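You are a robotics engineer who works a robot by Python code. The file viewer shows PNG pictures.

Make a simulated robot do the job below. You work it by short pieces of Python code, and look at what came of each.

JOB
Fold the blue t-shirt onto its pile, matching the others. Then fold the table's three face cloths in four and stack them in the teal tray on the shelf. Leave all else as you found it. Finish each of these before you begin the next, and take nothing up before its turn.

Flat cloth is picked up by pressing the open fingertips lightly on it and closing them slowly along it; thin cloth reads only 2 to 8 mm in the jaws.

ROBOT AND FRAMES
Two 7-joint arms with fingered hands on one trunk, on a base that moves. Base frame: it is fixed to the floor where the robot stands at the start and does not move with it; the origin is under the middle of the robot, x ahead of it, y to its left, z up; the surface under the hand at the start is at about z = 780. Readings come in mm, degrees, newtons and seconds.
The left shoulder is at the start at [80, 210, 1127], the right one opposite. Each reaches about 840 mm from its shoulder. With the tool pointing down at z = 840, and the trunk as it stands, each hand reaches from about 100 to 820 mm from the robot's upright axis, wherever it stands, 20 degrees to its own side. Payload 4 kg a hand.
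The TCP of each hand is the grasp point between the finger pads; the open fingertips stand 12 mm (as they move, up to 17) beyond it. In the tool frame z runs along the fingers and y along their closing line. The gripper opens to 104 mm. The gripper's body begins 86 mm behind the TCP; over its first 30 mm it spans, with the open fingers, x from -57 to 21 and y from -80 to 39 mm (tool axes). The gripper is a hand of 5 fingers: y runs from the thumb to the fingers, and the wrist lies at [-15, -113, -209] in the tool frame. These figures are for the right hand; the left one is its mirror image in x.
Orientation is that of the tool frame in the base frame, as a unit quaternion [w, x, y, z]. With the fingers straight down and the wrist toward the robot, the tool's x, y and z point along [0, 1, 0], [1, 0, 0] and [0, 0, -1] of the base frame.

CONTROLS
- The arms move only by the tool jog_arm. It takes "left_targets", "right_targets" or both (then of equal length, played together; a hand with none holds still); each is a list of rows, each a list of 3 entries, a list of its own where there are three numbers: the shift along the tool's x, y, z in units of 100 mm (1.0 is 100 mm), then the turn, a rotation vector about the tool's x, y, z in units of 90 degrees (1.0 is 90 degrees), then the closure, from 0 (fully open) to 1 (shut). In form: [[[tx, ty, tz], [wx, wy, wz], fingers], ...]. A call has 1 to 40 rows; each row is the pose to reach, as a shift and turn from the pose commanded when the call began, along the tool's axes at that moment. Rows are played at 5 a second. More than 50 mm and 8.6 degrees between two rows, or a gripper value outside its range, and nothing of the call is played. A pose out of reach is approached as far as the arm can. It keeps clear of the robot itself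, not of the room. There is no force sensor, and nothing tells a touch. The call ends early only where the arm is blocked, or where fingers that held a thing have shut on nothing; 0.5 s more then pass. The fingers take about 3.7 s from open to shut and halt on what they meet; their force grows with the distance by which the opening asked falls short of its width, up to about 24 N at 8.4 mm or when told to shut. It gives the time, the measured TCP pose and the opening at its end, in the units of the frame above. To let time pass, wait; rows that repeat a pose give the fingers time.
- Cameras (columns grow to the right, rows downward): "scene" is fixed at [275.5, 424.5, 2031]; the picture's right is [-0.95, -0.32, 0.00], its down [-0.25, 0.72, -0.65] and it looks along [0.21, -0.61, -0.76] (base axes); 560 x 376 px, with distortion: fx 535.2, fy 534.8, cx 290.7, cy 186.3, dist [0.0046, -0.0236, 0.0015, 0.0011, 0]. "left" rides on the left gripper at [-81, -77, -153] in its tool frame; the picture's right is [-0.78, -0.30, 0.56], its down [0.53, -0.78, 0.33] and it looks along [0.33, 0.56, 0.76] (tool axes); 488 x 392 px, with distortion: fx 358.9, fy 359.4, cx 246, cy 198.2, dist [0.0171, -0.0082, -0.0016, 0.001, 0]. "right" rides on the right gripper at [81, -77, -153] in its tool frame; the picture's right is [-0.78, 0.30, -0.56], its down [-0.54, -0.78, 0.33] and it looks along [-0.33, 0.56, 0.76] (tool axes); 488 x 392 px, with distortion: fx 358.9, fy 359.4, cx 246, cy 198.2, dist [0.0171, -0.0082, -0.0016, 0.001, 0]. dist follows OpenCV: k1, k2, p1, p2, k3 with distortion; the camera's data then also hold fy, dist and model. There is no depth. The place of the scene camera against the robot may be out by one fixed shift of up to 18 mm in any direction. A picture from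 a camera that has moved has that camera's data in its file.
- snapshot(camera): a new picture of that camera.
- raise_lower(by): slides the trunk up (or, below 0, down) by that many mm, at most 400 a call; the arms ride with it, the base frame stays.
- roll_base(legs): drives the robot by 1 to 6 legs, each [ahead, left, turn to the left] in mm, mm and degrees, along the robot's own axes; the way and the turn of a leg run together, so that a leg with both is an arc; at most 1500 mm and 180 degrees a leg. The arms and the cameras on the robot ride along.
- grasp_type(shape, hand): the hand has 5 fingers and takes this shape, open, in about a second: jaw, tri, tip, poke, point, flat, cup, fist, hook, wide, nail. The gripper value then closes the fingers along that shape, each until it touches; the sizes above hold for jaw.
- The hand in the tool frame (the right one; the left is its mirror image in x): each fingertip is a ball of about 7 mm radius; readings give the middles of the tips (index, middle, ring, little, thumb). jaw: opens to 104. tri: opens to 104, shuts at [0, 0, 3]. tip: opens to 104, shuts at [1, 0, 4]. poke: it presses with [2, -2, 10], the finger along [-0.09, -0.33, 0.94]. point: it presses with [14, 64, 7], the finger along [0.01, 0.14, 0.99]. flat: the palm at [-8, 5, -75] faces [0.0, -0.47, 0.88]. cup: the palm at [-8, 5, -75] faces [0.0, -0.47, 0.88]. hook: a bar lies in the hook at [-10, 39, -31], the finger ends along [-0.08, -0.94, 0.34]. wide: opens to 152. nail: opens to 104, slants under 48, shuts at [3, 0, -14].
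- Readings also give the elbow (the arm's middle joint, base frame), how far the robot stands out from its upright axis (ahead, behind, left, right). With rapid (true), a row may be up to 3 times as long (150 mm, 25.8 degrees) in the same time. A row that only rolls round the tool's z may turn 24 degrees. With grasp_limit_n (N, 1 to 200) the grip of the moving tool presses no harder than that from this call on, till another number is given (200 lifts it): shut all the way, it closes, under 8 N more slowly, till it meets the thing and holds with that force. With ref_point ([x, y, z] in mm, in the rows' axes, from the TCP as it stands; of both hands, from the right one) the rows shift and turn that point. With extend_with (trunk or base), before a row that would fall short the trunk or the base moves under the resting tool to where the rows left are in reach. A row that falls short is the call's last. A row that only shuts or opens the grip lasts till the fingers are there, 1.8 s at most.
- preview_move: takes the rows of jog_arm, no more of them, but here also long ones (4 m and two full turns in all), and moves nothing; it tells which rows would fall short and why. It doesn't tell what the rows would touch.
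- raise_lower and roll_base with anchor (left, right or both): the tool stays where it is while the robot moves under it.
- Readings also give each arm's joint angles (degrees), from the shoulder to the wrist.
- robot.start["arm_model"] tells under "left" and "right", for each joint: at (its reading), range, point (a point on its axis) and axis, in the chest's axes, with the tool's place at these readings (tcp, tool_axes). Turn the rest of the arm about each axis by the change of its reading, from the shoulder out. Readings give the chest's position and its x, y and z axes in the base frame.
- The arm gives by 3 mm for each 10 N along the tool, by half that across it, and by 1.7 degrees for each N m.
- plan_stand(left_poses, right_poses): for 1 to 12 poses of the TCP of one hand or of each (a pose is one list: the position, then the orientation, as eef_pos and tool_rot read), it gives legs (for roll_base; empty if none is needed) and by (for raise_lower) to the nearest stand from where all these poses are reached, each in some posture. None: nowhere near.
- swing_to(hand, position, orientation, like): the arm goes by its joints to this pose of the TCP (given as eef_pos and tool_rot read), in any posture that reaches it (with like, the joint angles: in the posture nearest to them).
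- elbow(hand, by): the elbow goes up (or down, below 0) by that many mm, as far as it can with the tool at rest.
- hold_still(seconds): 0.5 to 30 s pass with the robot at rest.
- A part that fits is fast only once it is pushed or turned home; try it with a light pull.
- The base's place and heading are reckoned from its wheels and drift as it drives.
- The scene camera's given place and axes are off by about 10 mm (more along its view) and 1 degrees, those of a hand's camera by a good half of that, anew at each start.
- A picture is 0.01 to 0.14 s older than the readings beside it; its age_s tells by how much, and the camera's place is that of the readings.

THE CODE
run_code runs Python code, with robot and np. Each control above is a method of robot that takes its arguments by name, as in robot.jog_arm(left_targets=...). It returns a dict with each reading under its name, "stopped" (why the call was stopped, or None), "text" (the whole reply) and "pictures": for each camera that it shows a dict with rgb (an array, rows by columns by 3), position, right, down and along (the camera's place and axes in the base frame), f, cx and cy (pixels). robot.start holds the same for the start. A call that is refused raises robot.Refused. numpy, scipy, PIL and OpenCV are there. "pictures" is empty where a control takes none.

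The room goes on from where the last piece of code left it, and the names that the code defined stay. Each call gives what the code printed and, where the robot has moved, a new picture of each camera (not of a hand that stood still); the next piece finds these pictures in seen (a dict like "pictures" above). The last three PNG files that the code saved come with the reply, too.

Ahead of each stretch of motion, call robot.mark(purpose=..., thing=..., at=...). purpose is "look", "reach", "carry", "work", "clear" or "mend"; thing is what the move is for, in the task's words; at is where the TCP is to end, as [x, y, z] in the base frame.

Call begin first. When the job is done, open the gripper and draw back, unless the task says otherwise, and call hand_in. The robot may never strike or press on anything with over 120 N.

Request:
begin()

```text
The code runs in /workdir/runs/start0.
time: 0.0
left_eef_pos: [534.1, 169.8, 926.4]
left_tool_rot: [-0.001, 0.707, 0.707, 0.0]
left_width: 103.6
left_shape: jaw
left_fingertips: [[-6.1, 58.0, 3.0], [11.0, 58.4, 3.8], [27.5, 60.3, -0.1], [42.8, 57.2, -19.1], [-0.2, -58.9, 1.7]]
left_joint angles: [-40.7, 52.2, 49.2, 103.7, -31.8, -97.7, -25.5]
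left_elbow: [244.0, 49.0, 933.0]
right_eef_pos: [406.4, -215.1, 904.1]
right_tool_rot: [-0.001, 0.707, 0.707, 0.0]
right_width: 103.6
right_shape: jaw
right_fingertips: [[6.0, 58.6, 3.1], [-11.1, 59.2, 4.1], [-27.9, 59.5, 0.3], [-43.8, 57.2, -19.4], [-0.3, -58.8, 2.6]]
right_joint angles: [67.0, 52.9, -74.9, 131.1, 38.9, -97.6, 41.6]
right_elbow: [155.0, -435.0, 942.0]
trunk travel left (down, up): [-502.0, 338.0]
robot x, y, heading: [-1.4, -2.4, 0.1]
stands out: [610.0, 270.0, 300.0, 510.0]
chest position: [2.6, -1.0, 1127.4]
chest axes: [[1.0, 0.0, -0.0023], [0.0, 1.0, 0.0009], [0.0023, -0.0009, 1.0]]
at 0 s; pictures: scene, right, left
```

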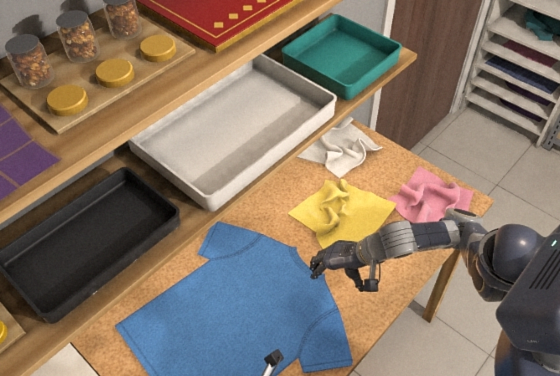

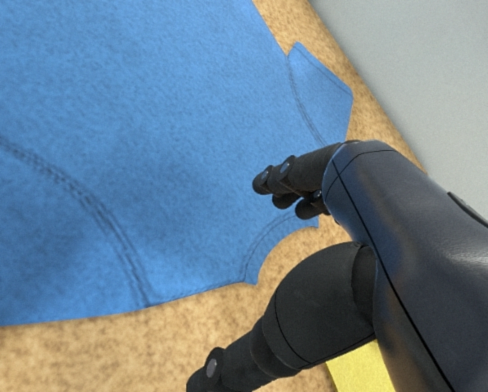

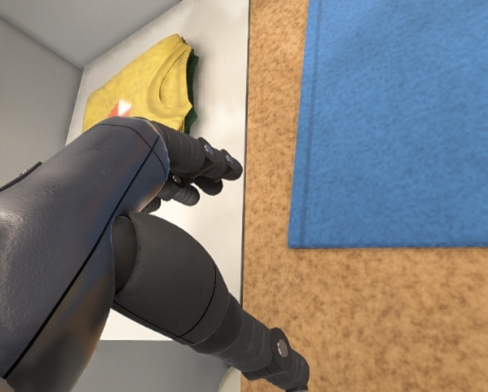

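```python
import numpy as np, cv2, json
from PIL import Image
print(robot.start.keys())
for k,v in robot.start.items():
    if k not in ('pictures','text'):
        print(k, v)
for k,p in robot.start['pictures'].items():
    print(k, {a:b for a,b in p.items() if a!='rgb'})
    im=Image.fromarray(p['rgb']); im=im.resize((im.width*3,im.height*3),Image.LANCZOS); im.save(f'{k}0.png')
print([m for m in dir(robot) if not m.startswith('_')])
```

```text
dict_keys(['stopped', 'text', 'time', 'left_eef_pos', 'left_tool_rot', 'left_width', 'left_shape', 'left_fingertips', 'left_joint angles', 'left_elbow', 'right_eef_pos', 'right_tool_rot', 'right_width', 'right_shape', 'right_fingertips', 'right_joint angles', 'right_elbow', 'trunk travel left (down, up)', 'robot x, y, heading', 'stands out', 'chest position', 'chest axes', 'pictures', 'arm_model'])
stopped None
time 0.0
left_eef_pos [534.1, 169.8, 926.4]
left_tool_rot [-0.001, 0.707, 0.707, 0.0]
left_width 103.6
left_shape jaw
left_fingertips [[-6.1, 58.0, 3.0], [11.0, 58.4, 3.8], [27.5, 60.3, -0.1], [42.8, 57.2, -19.1], [-0.2, -58.9, 1.7]]
left_joint angles [-40.7, 52.2, 49.2, 103.7, -31.8, -97.7, -25.5]
left_elbow [244.0, 49.0, 933.0]
right_eef_pos [406.4, -215.1, 904.1]
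right_tool_rot [-0.001, 0.707, 0.707, 0.0]
right_width 103.6
right_shape jaw
right_fingertips [[6.0, 58.6, 3.1], [-11.1, 59.2, 4.1], [-27.9, 59.5, 0.3], [-43.8, 57.2, -19.4], [-0.3, -58.8, 2.6]]
right_joint angles [67.0, 52.9, -74.9, 131.1, 38.9, -97.6, 41.6]
right_elbow [155.0, -435.0, 942.0]
trunk travel left (down, up) [-502.0, 338.0]
robot x, y, heading [-1.4, -2.4, 0.1]
stands out [610.0, 270.0, 300.0, 510.0]
chest position [2.6, -1.0, 1127.4]
chest axes [[1.0, 0.0, -0.0023], [0.0, 1.0, 0.0009], [0.0023, -0.0009, 1.0]]
arm_model {'left': {'at': [-40.68, 52.21, 49.24, 103.67, -31.77, -97.72, -25.52], 'range': [[-107.0, 107.0], [-66.0, 124.0], [-147.0, 147.0], [2.0, 147.0], [-164.0, 164.0], [-115.0, 115.0], [-172.0, 172.0]], 'point': [[77.3, 211.1, 70.1], [77.4, 211.0, 0.1], [131.5, 164.6, -54.9], [241.7, 50.1, -193.5], [286.9, 99.6, -122.0], [415.7, 186.7, 10.0], [458.0, 186.7, -45.7]], 'axis': [[-0.0023, 0.0009, 1.0], [-0.6518, -0.7584, -0.0008], [-0.6008, 0.5157, 0.6109], [-0.0749, -0.7971, 0.5992], [-0.6314, -0.4271, -0.6472], [0.3427, -0.9024, 0.2612], [-0.6045, 0.001, 0.7966]], 'slides': [False, False, False, False, False, False, False], 'tcp': [529.9, 171.5, -198.8], 'tool_axes': [[0.0005, 1.0, -0.0009], [1.0, -0.0005, 0.0033], [0.0033, -0.0009, -1.0]]}, 'right': {'at': [66.98, 52.89, -74.95, 131.06, 38.87, -97.62, 41.61], 'range': [[-107.0, 107.0], [-66.0, 124.0], [-147.0, 147.0], [2.0, 147.0], [-164.0, 164.0], [-115.0, 115.0], [-172.0, 172.0]], 'point': [[77.3, -208.9, 70.5], [77.4, -209.0, 0.5], [105.6, -275.1, -53.7], [152.4, -434.0, -184.3], [184.2, -362.7, -124.9], [288.3, -228.4, -12.1], [330.5, -228.4, -67.8]], 'axis': [[0.0023, -0.0009, -1.0], [-0.9204, -0.3911, -0.0017], [0.3132, -0.7345, -0.602], [-0.0129, -0.6371, 0.7706], [0.5102, 0.6586, 0.5531],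 [0.5296, -0.7473, 0.4013], [0.604, 0.0001, -0.797]], 'slides': [False, False, False, False, False, False, False], 'tcp': [402.3, -213.4, -221.0], 'tool_axes': [[-0.0005, 1.0, -0.0003], [1.0, 0.0005, 0.0028], [0.0028, -0.0003, -1.0]]}}
scene {'position': array([ 275.5,  424.5, 2031. ]), 'right': array([-0.9466, -0.3224,  0.    ]), 'down': array([-0.2462,  0.7228, -0.6457]), 'along': array([ 0.2081, -0.6112, -0.7636]), 'f': 535.2, 'cx': 290.7, 'cy': 186.3, 'fy': 534.8, 'dist': array([ 0.0046, -0.0236,  0.0015,  0.0011,  0.    ]), 'model': 'radial', 'age_s': 0.068}
right {'position': array([ 331.1, -134.4, 1056.4]), 'right': array([ 0.2969, -0.7764,  0.556 ]), 'down': array([-0.7778, -0.5344, -0.3308]), 'along': array([ 0.554 , -0.3342, -0.7625]), 'f': 358.9, 'cx': 246.0, 'cy': 198.2, 'fy': 359.4, 'dist': array([ 0.0171, -0.0082, -0.0016,  0.001 ,  0.    ]), 'model': 'radial', 'age_s': 0.028}
left {'position': array([ 457.2,   87.8, 1078.9]), 'right': array([-0.2982, -0.7759, -0.5559]), 'down': array([-0.7767,  0.5358, -0.3312]), 'along': array([ 0.5549,  0.3329, -0.7624]), 'f': 358.9, 'cx': 246.0, 'cy': 198.2, 'fy': 359.4, 'dist': array([ 0.0171, -0.0082, -0.0016,  0.001 ,  0.    ]), 'model': 'radial', 'age_s': 0.037}
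['Refused', 'start']
at 0 s; pictures: scene0.png, right0.png, left0.png
```

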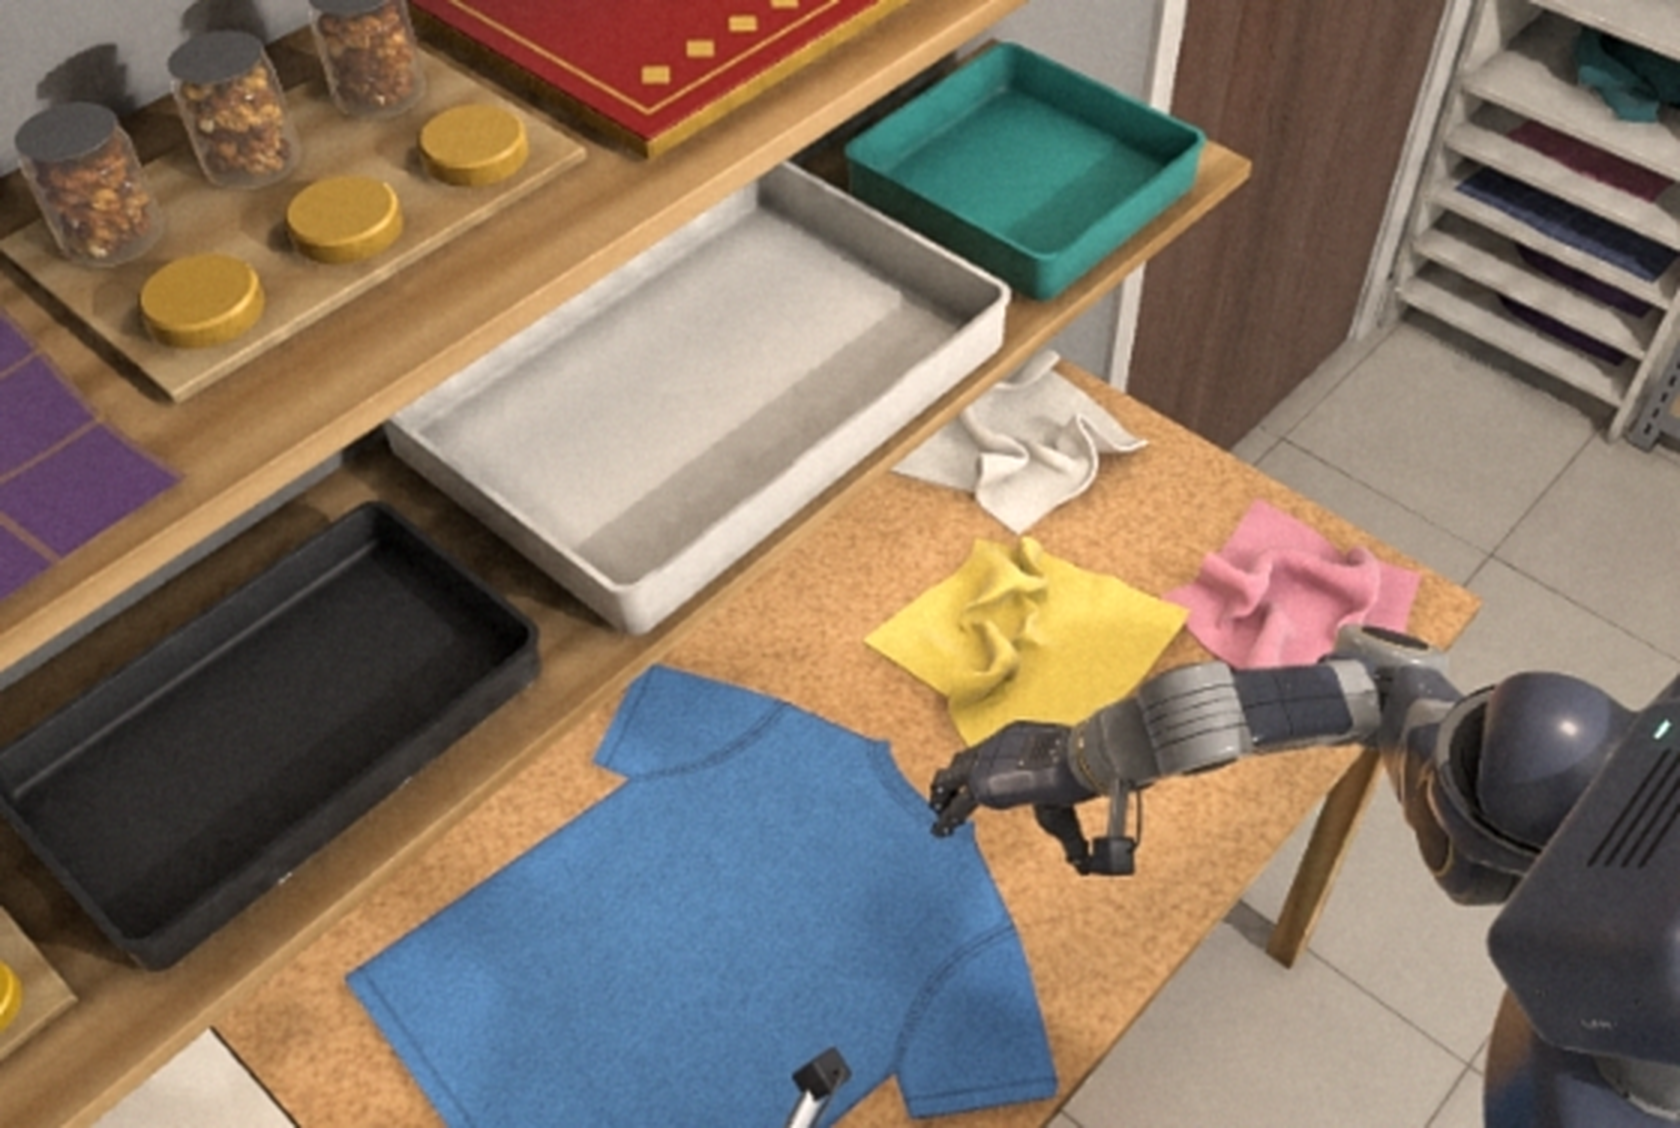

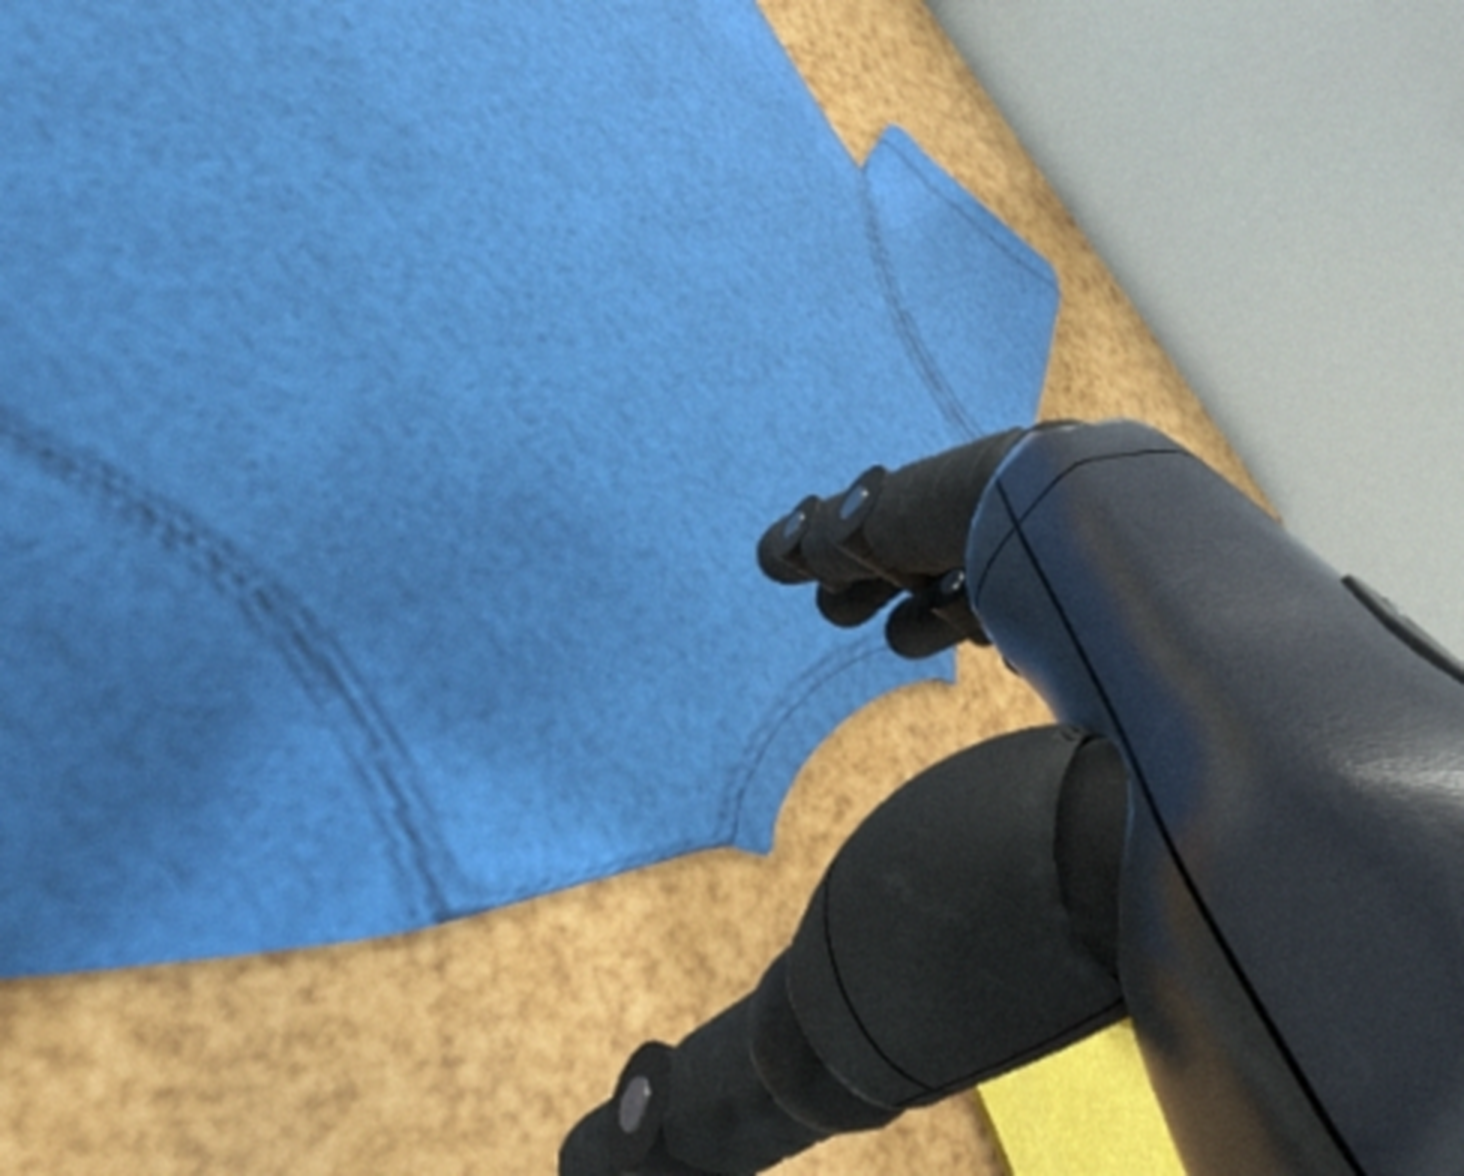

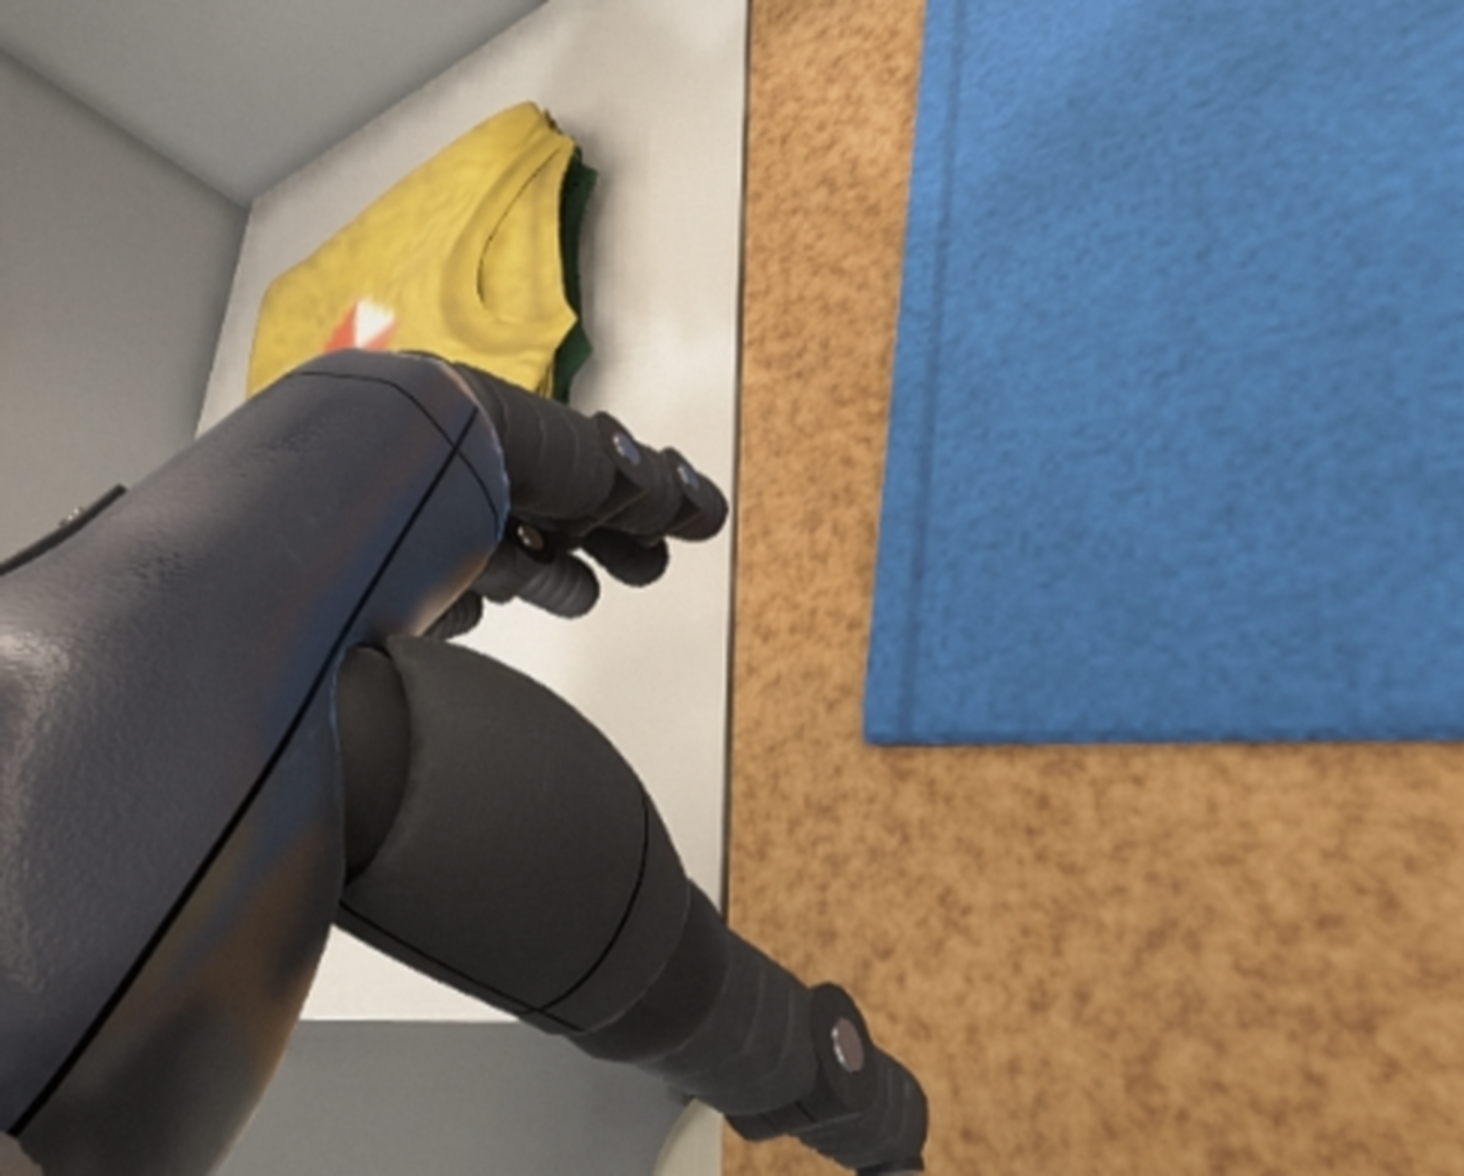

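```python
from scipy.spatial.transform import Rotation as Rot, Slerp
from PIL import ImageDraw
def K(p): return np.array([[p['f'],0,p['cx']],[0,p.get('fy',p['f']),p['cy']],[0,0,1.]])
def CR(p): return np.array([p['right'],p['down'],p['along']],float)
def ray(p,u,v):
    n=cv2.undistortPoints(np.array([[[u,v]]],float),K(p),np.array(p['dist'],float))[0,0]
    d=CR(p).T@np.array([n[0],n[1],1.]); return d/np.linalg.norm(d)
def onz(p,u,v,z):
    d=ray(p,u,v); o=np.array(p['position'],float); return o+d*(z-o[2])/d[2]
def proj(p,P):
    P=np.atleast_2d(np.array(P,float)); c=(P-np.array(p['position']))@CR(p).T
    z=np.maximum(c[:,2],1e-3)
    x=c[:,0]/z;y=c[:,1]/z
    k1,k2,p1,p2,k3=p['dist']; r2=x*x+y*y
    rad=1+k1*r2+k2*r2**2+k3*r2**3
    xd=x*rad+2*p1*x*y+p2*(r2+2*x*x); yd=y*rad+p1*(r2+2*y*y)+2*p2*x*y
    uv=np.stack([p['f']*xd+p['cx'],p.get('fy',p['f'])*yd+p['cy']],1)
    uv[(c[:,2]<=1)|(r2>1.5)]=-1000
    return uv
def tri(obs):
    A=np.zeros((3,3));b=np.zeros(3)
    for p,u,v in obs:
        d=ray(p,u,v);M=np.eye(3)-np.outer(d,d);A+=M;b+=M@np.array(p['position'])
    X=np.linalg.solve(A,b)
    res=[np.linalg.norm(np.cross(X-np.array(p['position']),ray(p,u,v))) for p,u,v in obs]
    return X.round(1),np.round(res,1)
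def topv(p,z,xr,yr,s=1.0,grid=50,name=None):
    # up = +x, left = +y
    xs=np.arange(xr[1],xr[0],-1/s); ys=np.arange(yr[1],yr[0],-1/s)
    X,Y=np.meshgrid(xs,ys,indexing='ij')
    uv=proj(p,np.stack([X.ravel(),Y.ravel(),np.full(X.size,z)],1)).astype(np.float32)
    im=cv2.remap(p['rgb'],uv[:,0].reshape(X.shape),uv[:,1].reshape(X.shape),cv2.INTER_CUBIC)
    I=Image.fromarray(im); 
    if grid:
        d=ImageDraw.Draw(I,'RGBA')
        for x in range(int(np.ceil(xr[0]/grid))*grid,int(xr[1])+1,grid):
            r=(xr[1]-x)*s; d.line([(0,r),(I.width,r)],fill=(255,255,255,70)); d.text((2,r),str(x),fill=(255,0,0,255))
        for y in range(int(np.ceil(yr[0]/grid))*grid,int(yr[1])+1,grid):
            c=(yr[1]-y)*s; d.line([(c,0),(c,I.height)],fill=(255,255,255,70)); d.text((c+1,2),str(y),fill=(255,0,0,255))
    if name: I.save(name)
    return I
P0=robot.start['pictures']
topv(P0['scene'],780,(150,1050),(-1000,500),1.1,name='t_scene.png')
topv(P0['right'],780,(150,1050),(-700,500),1.1,name='t_right.png')
topv(P0['left'],780,(150,1050),(-200,1000),1.1,name='t_left.png')
```

```text
at 0 s; pictures: t_scene.png, t_right.png, t_left.png
```

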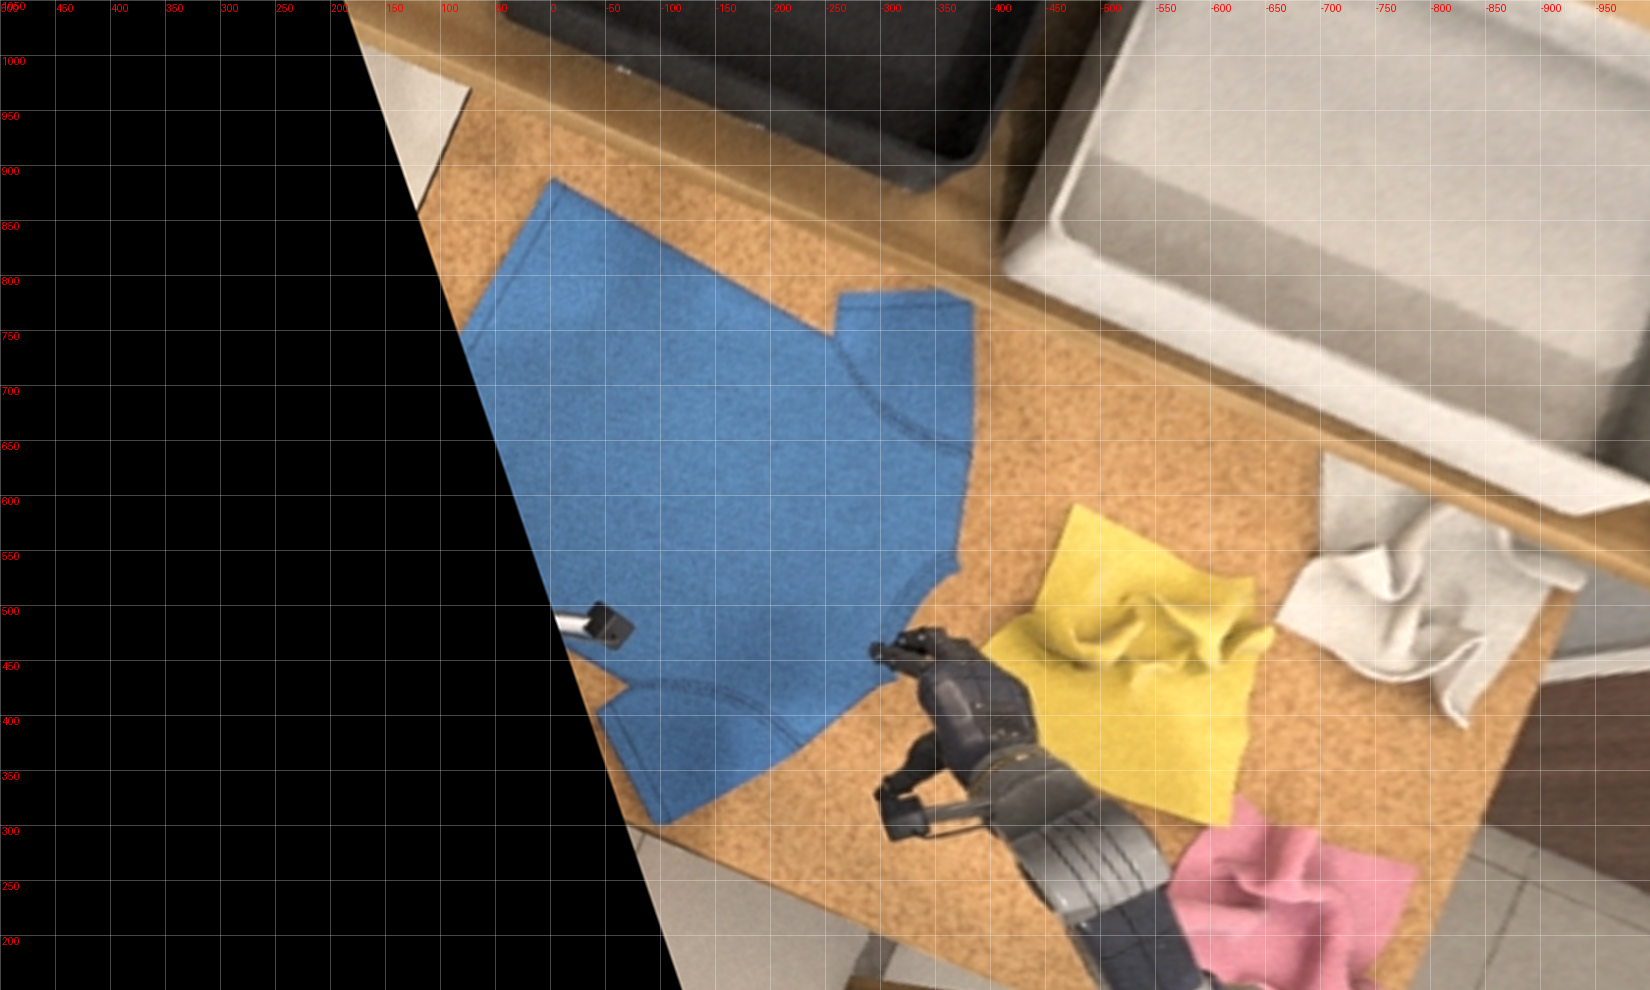

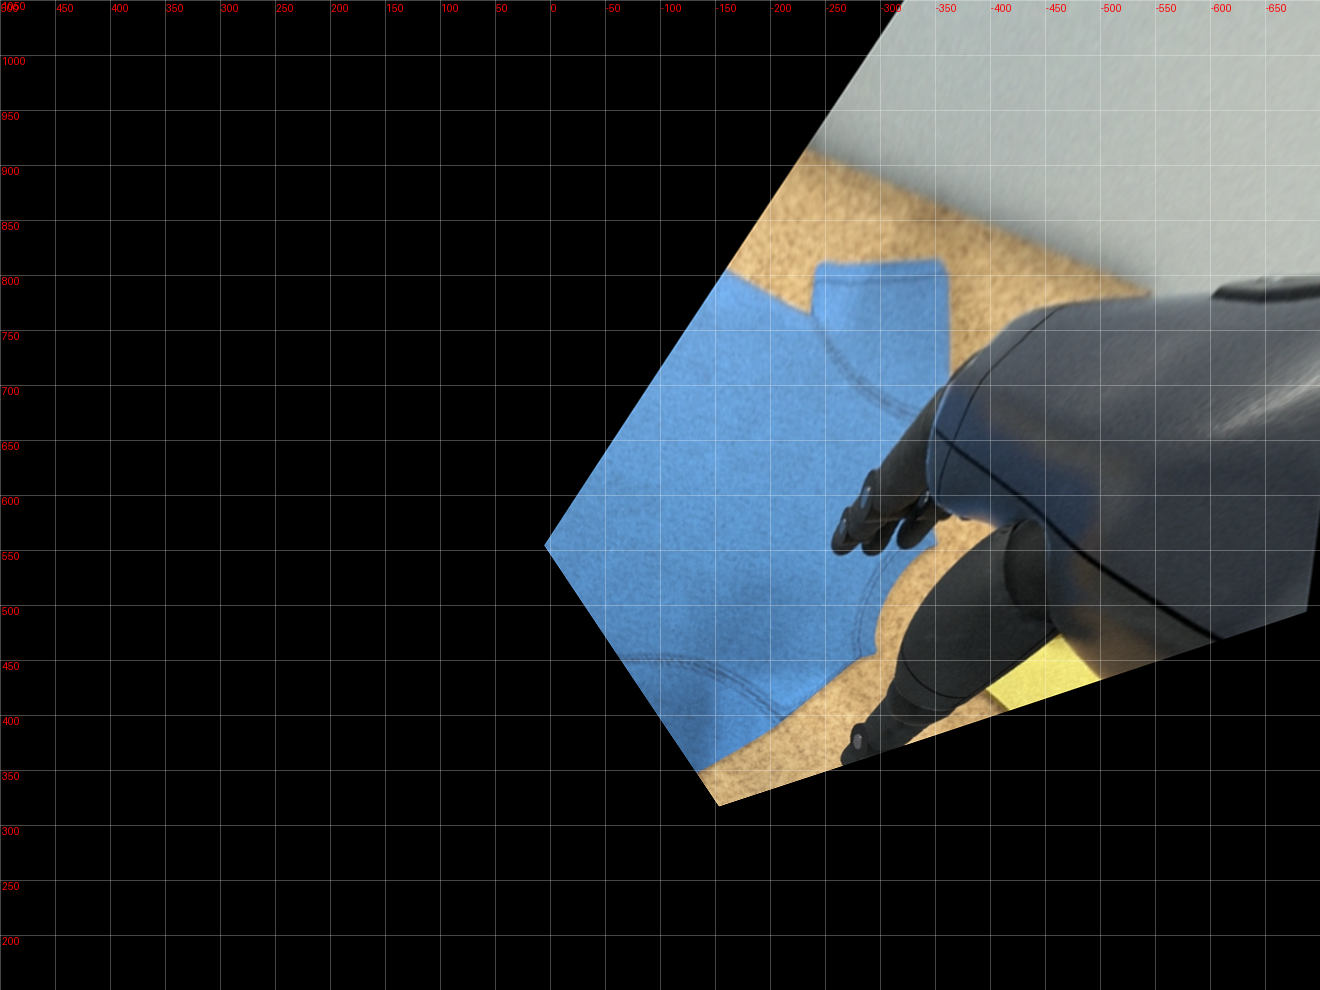

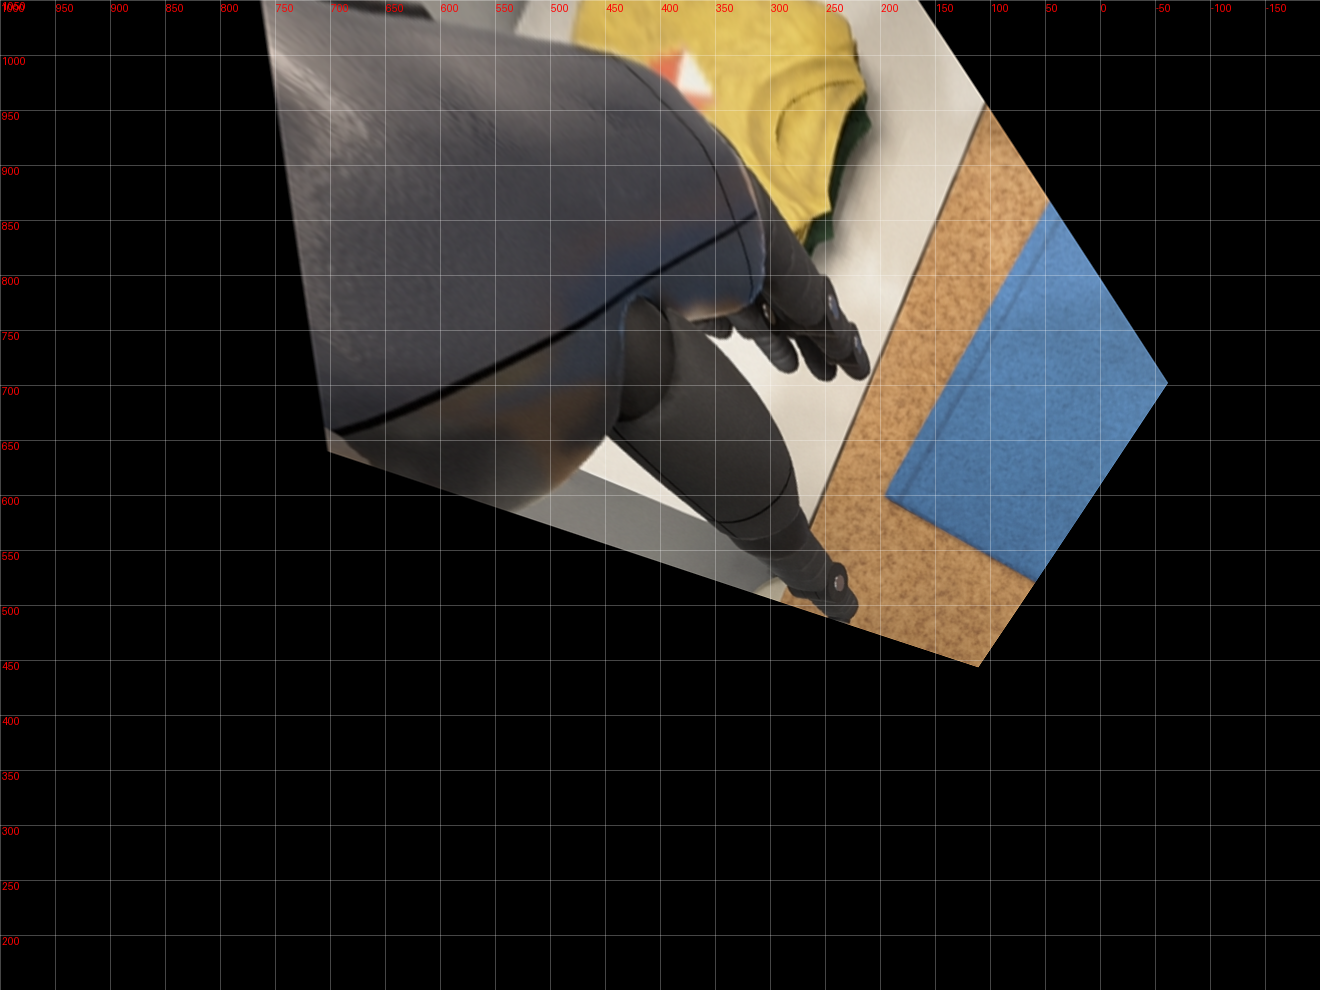

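```python
def crop(p,box,s=6,name='c.png',marks=None,step=10):
    I=Image.fromarray(p['rgb']).crop(box); I=I.resize((I.width*s,I.height*s),Image.BICUBIC)
    d=ImageDraw.Draw(I,'RGBA')
    for u in range((box[0]//step+1)*step,box[2],step):
        c=(u-box[0]+.5)*s; d.line([(c,0),(c,8)],fill=(255,0,0,255)); d.text((c+1,8),str(u),fill=(255,0,0,255))
    for v in range((box[1]//step+1)*step,box[3],step):
        r=(v-box[1]+.5)*s; d.line([(0,r),(8,r)],fill=(255,0,0,255)); d.text((9,r-4),str(v),fill=(255,0,0,255))
    if marks is not None:
        for u,v in marks:
            c=(u-box[0]+.5)*s; r=(v-box[1]+.5)*s; d.ellipse([c-3,r-3,c+3,r+3],outline=(0,255,0,255))
    I.save(name); return I
def R_of(q): return Rot.from_quat([q[1],q[2],q[3],q[0]]).as_matrix()
def q_of(R):
    q=Rot.from_matrix(R).as_quat(); return [float(q[3]),float(q[0]),float(q[1]),float(q[2])]
def tips(st,h): return np.array(st[h+'_eef_pos'])+np.array(st[h+'_fingertips'])@R_of(st[h+'_tool_rot']).T
S0=robot.start
# average several still pictures to cut the grain
def avg(cam,n=6):
    ps=[robot.snapshot(camera=cam)['pictures'][cam] for _ in range(n)]
    p=dict(ps[-1]); p['rgb']=np.mean([q['rgb'].astype(float) for q in ps],0).round().astype(np.uint8); return p
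r=robot.snapshot(camera='scene'); print(r['time'], r.keys())
crop(P0['scene'],(260,220,400,376),8,'c1.png',proj(P0['scene'],np.vstack([tips(S0,'right'),P0['right']['position'],P0['left']['position']])))
crop(P0['right'],(160,130,360,392),5,'c2.png',proj(P0['right'],tips(S0,'right')))
crop(P0['left'],(130,110,330,392),5,'c3.png',proj(P0['left'],tips(S0,'left')))
```

```text
Traceback (most recent call last):
  File "code3", line 22, in <module>
    r=robot.snapshot(camera='scene'); print(r['time'], r.keys())
                                            ~^^^^^^^^
KeyError: 'time'
at 0 s; pictures: none, as the robot has not moved
```

```python
print(r.keys(), r['text'])
crop(P0['scene'],(260,220,400,376),8,'c1.png',proj(P0['scene'],np.vstack([tips(S0,'right'),P0['right']['position'],P0['left']['position']])))
crop(P0['right'],(160,130,360,392),5,'c2.png',proj(P0['right'],tips(S0,'right')))
crop(P0['left'],(130,110,330,392),5,'c3.png',proj(P0['left'],tips(S0,'left')))
```

```text
dict_keys(['stopped', 'text', 'taken', 'pictures']) taken
at 0 s; pictures: c1.png, c2.png, c3.png
```

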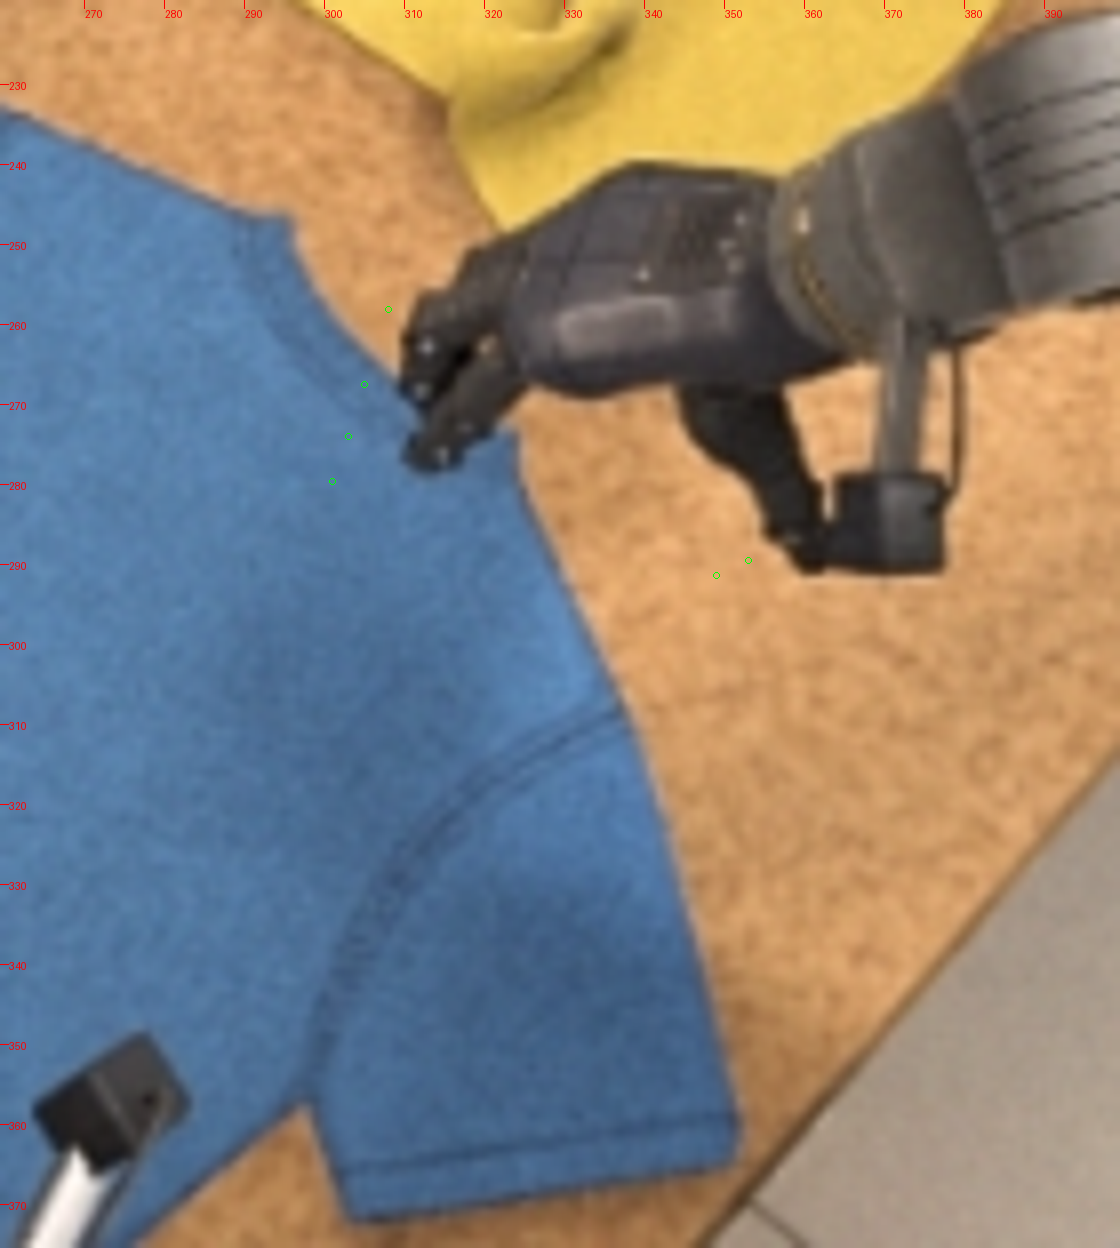

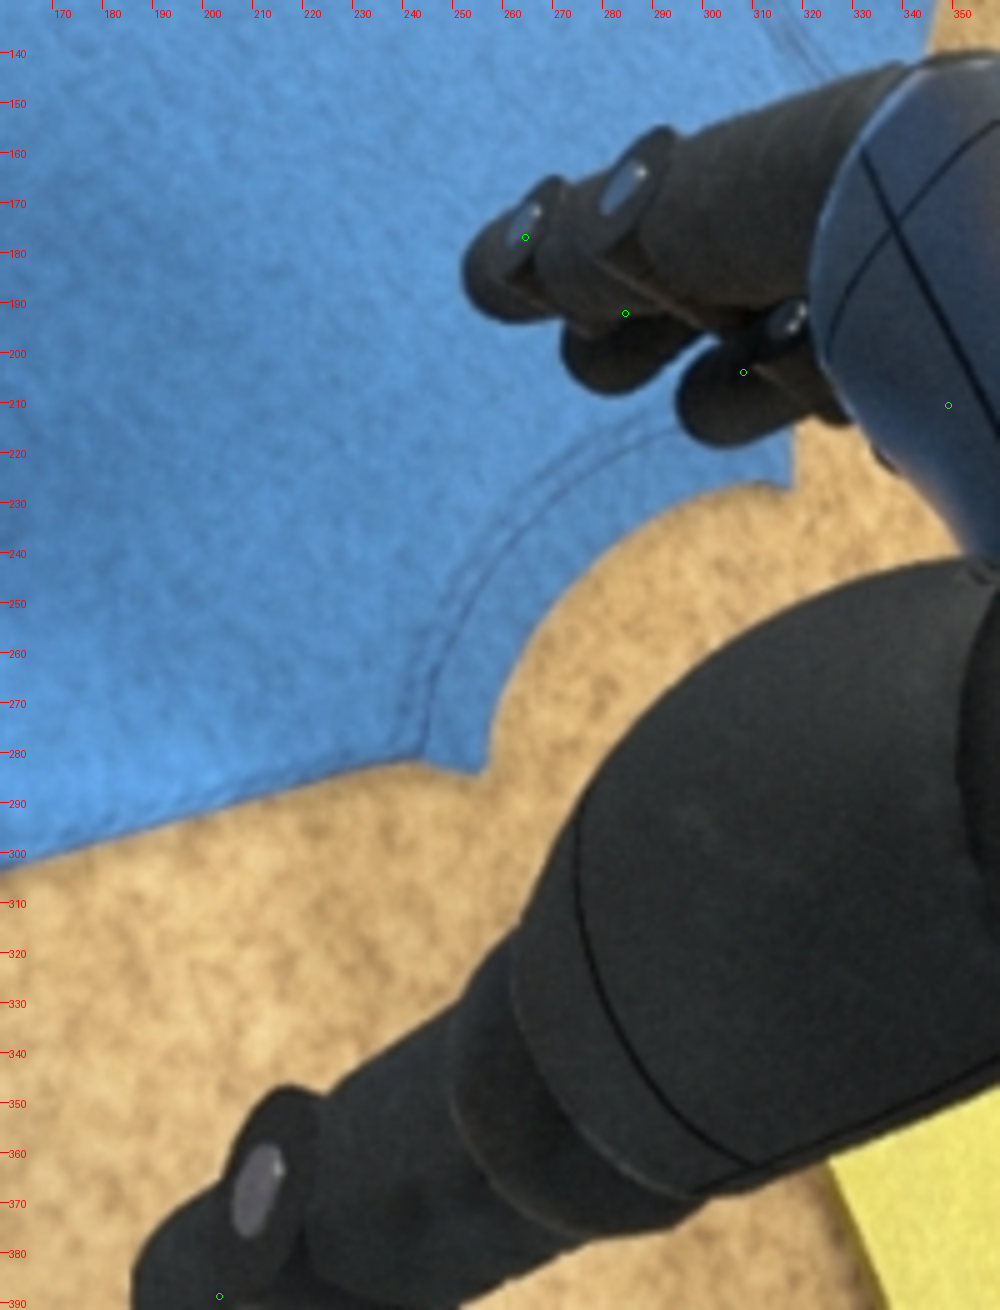

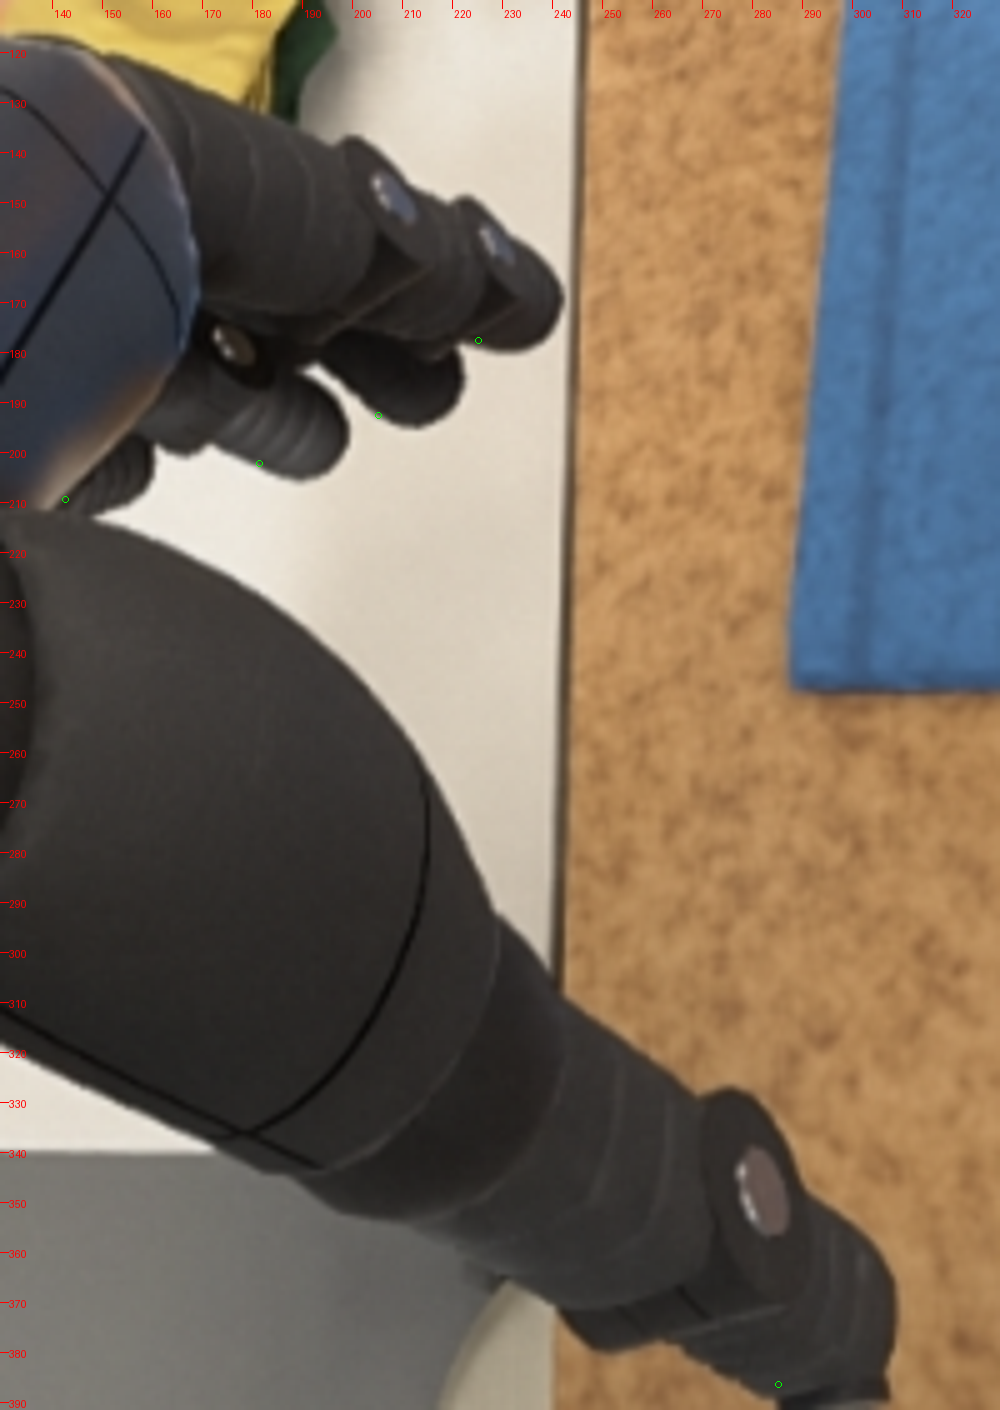

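```python
from scipy.optimize import least_squares
CAL={'scene':np.zeros(6),'left':np.zeros(6),'right':np.zeros(6)}
def fix(p,cam,c=None):
    c=CAL[cam] if c is None else c
    R=CR(p); U,_,Vt=np.linalg.svd(R); R=U@Vt
    q=dict(p); q['position']=np.array(p['position'],float)+R.T@c[:3]
    R2=Rot.from_rotvec(np.radians(c[3:])).as_matrix()@R
    q['right'],q['down'],q['along']=R2; return q
KNOWN=[] # (cam,pic,P,uv,sigma)
OBS=[]   # (name,cam,pic,uv,sigma)
PLANE={} # name -> dz over table
tr=tips(S0,'right'); tl=tips(S0,'left')
for P,uv in zip(tr,[(262.3,184),(282,198.3),(304.6,208.8)]): KNOWN.append(('right',P0['right'],P,uv,1.2))
for P,uv in zip(tl,[(231.8,169.5),(212.2,185),(189.5,195.3)]): KNOWN.append(('left',P0['left'],P,uv,1.2))
KNOWN.append(('scene',P0['scene'],tr[0],(312.5,276),1.0))
KNOWN.append(('scene',P0['scene'],tr[4],(361.3,288),1.0))
for n,a,b in [('ncol',(323.8,273.2),(256.3,284.8)),('fcol',(295.8,246.3),(318.3,227.2)),('nsh',(337.3,307.8),(148.3,305.7)),('fpit',(209,259.3),(286.7,55.3)),('fsl',(198,254),(297,40.3))]:
    OBS.append((n,'scene',P0['scene'],a,0.7)); OBS.append((n,'right',P0['right'],b,1.0)); PLANE[n]=3
ZT=780.
def solve(verbose=True):
    global ZT,PTS
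    names=sorted({o[0] for o in OBS})
    X0=[]
    for n in names:
        os_=[o for o in OBS if o[0]==n]
        if n in PLANE: X0.append(onz(fix(os_[-1][2],os_[-1][1]),*os_[-1][3],ZT))
        else: X0.append(tri([(fix(o[2],o[1]),*o[3]) for o in os_])[0])
    def f(x):
        c={'scene':x[:6],'left':x[6:12],'right':x[12:18]}; zt=x[18]; X=x[19:].reshape(-1,3); r=[]
        r+=list(c['scene']/[12,12,15,.7,.7,.7]); r+=list(c['left']/[3,3,5,.5,.5,.5]); r+=list(c['right']/[3,3,5,.5,.5,.5]); r.append((zt-ZPRIOR[0])/ZPRIOR[1])
        for cam,p,P,uv,s in KNOWN: r+=list((proj(fix(p,cam,c[cam]),P)[0]-uv)/s)
        for n,cam,p,uv,s in OBS: r+=list((proj(fix(p,cam,c[cam]),X[names.index(n)])[0]-uv)/s)
        for i,n in enumerate(names):
            if n in PLANE: r.append((X[i,2]-zt-PLANE[n])/1.0)
        return np.array(r)
    s=least_squares(f,np.concatenate([CAL['scene'],CAL['left'],CAL['right'],[ZT],np.ravel(X0)]))
    x=s.x; CAL['scene'],CAL['left'],CAL['right']=x[:6],x[6:12],x[12:18]; ZT=x[18]
    PTS={n:x[19+3*i:22+3*i] for i,n in enumerate(names)}
    if verbose:
        print({k:v.round(2) for k,v in CAL.items()},'ZT',round(ZT,1),'rms',np.sqrt(np.mean(s.fun**2)).round(2),'max',np.abs(s.fun).max().round(1))
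        for n in names: print(n,PTS[n].round(1))
ZPRIOR=(780,5)
solve()
SC=avg('scene',8); sc=fix(SC,'scene')
crop(SC,(0,100,230,376),5,'c1.png')
crop(SC,(230,0,440,150),7,'c2.png')
```

```text
{'scene': array([-9.13,  3.84, -1.03,  0.16,  0.84, -0.08]), 'left': array([-2.82,  3.37, -1.74,  0.35,  0.36, -0.06]), 'right': array([ 1.5 , -3.86, -2.84,  0.07,  0.02,  0.04])} ZT 782.1 rms 0.51 max 1.3
fcol [ 557. -350.  785.]
fpit [ 767.1 -234.6  784.8]
fsl [ 805.6 -239.4  785.7]
ncol [ 457.9 -294.4  785. ]
nsh [ 397.9 -209.4  785.1]
at 0 s; pictures: c1.png, c2.png
```

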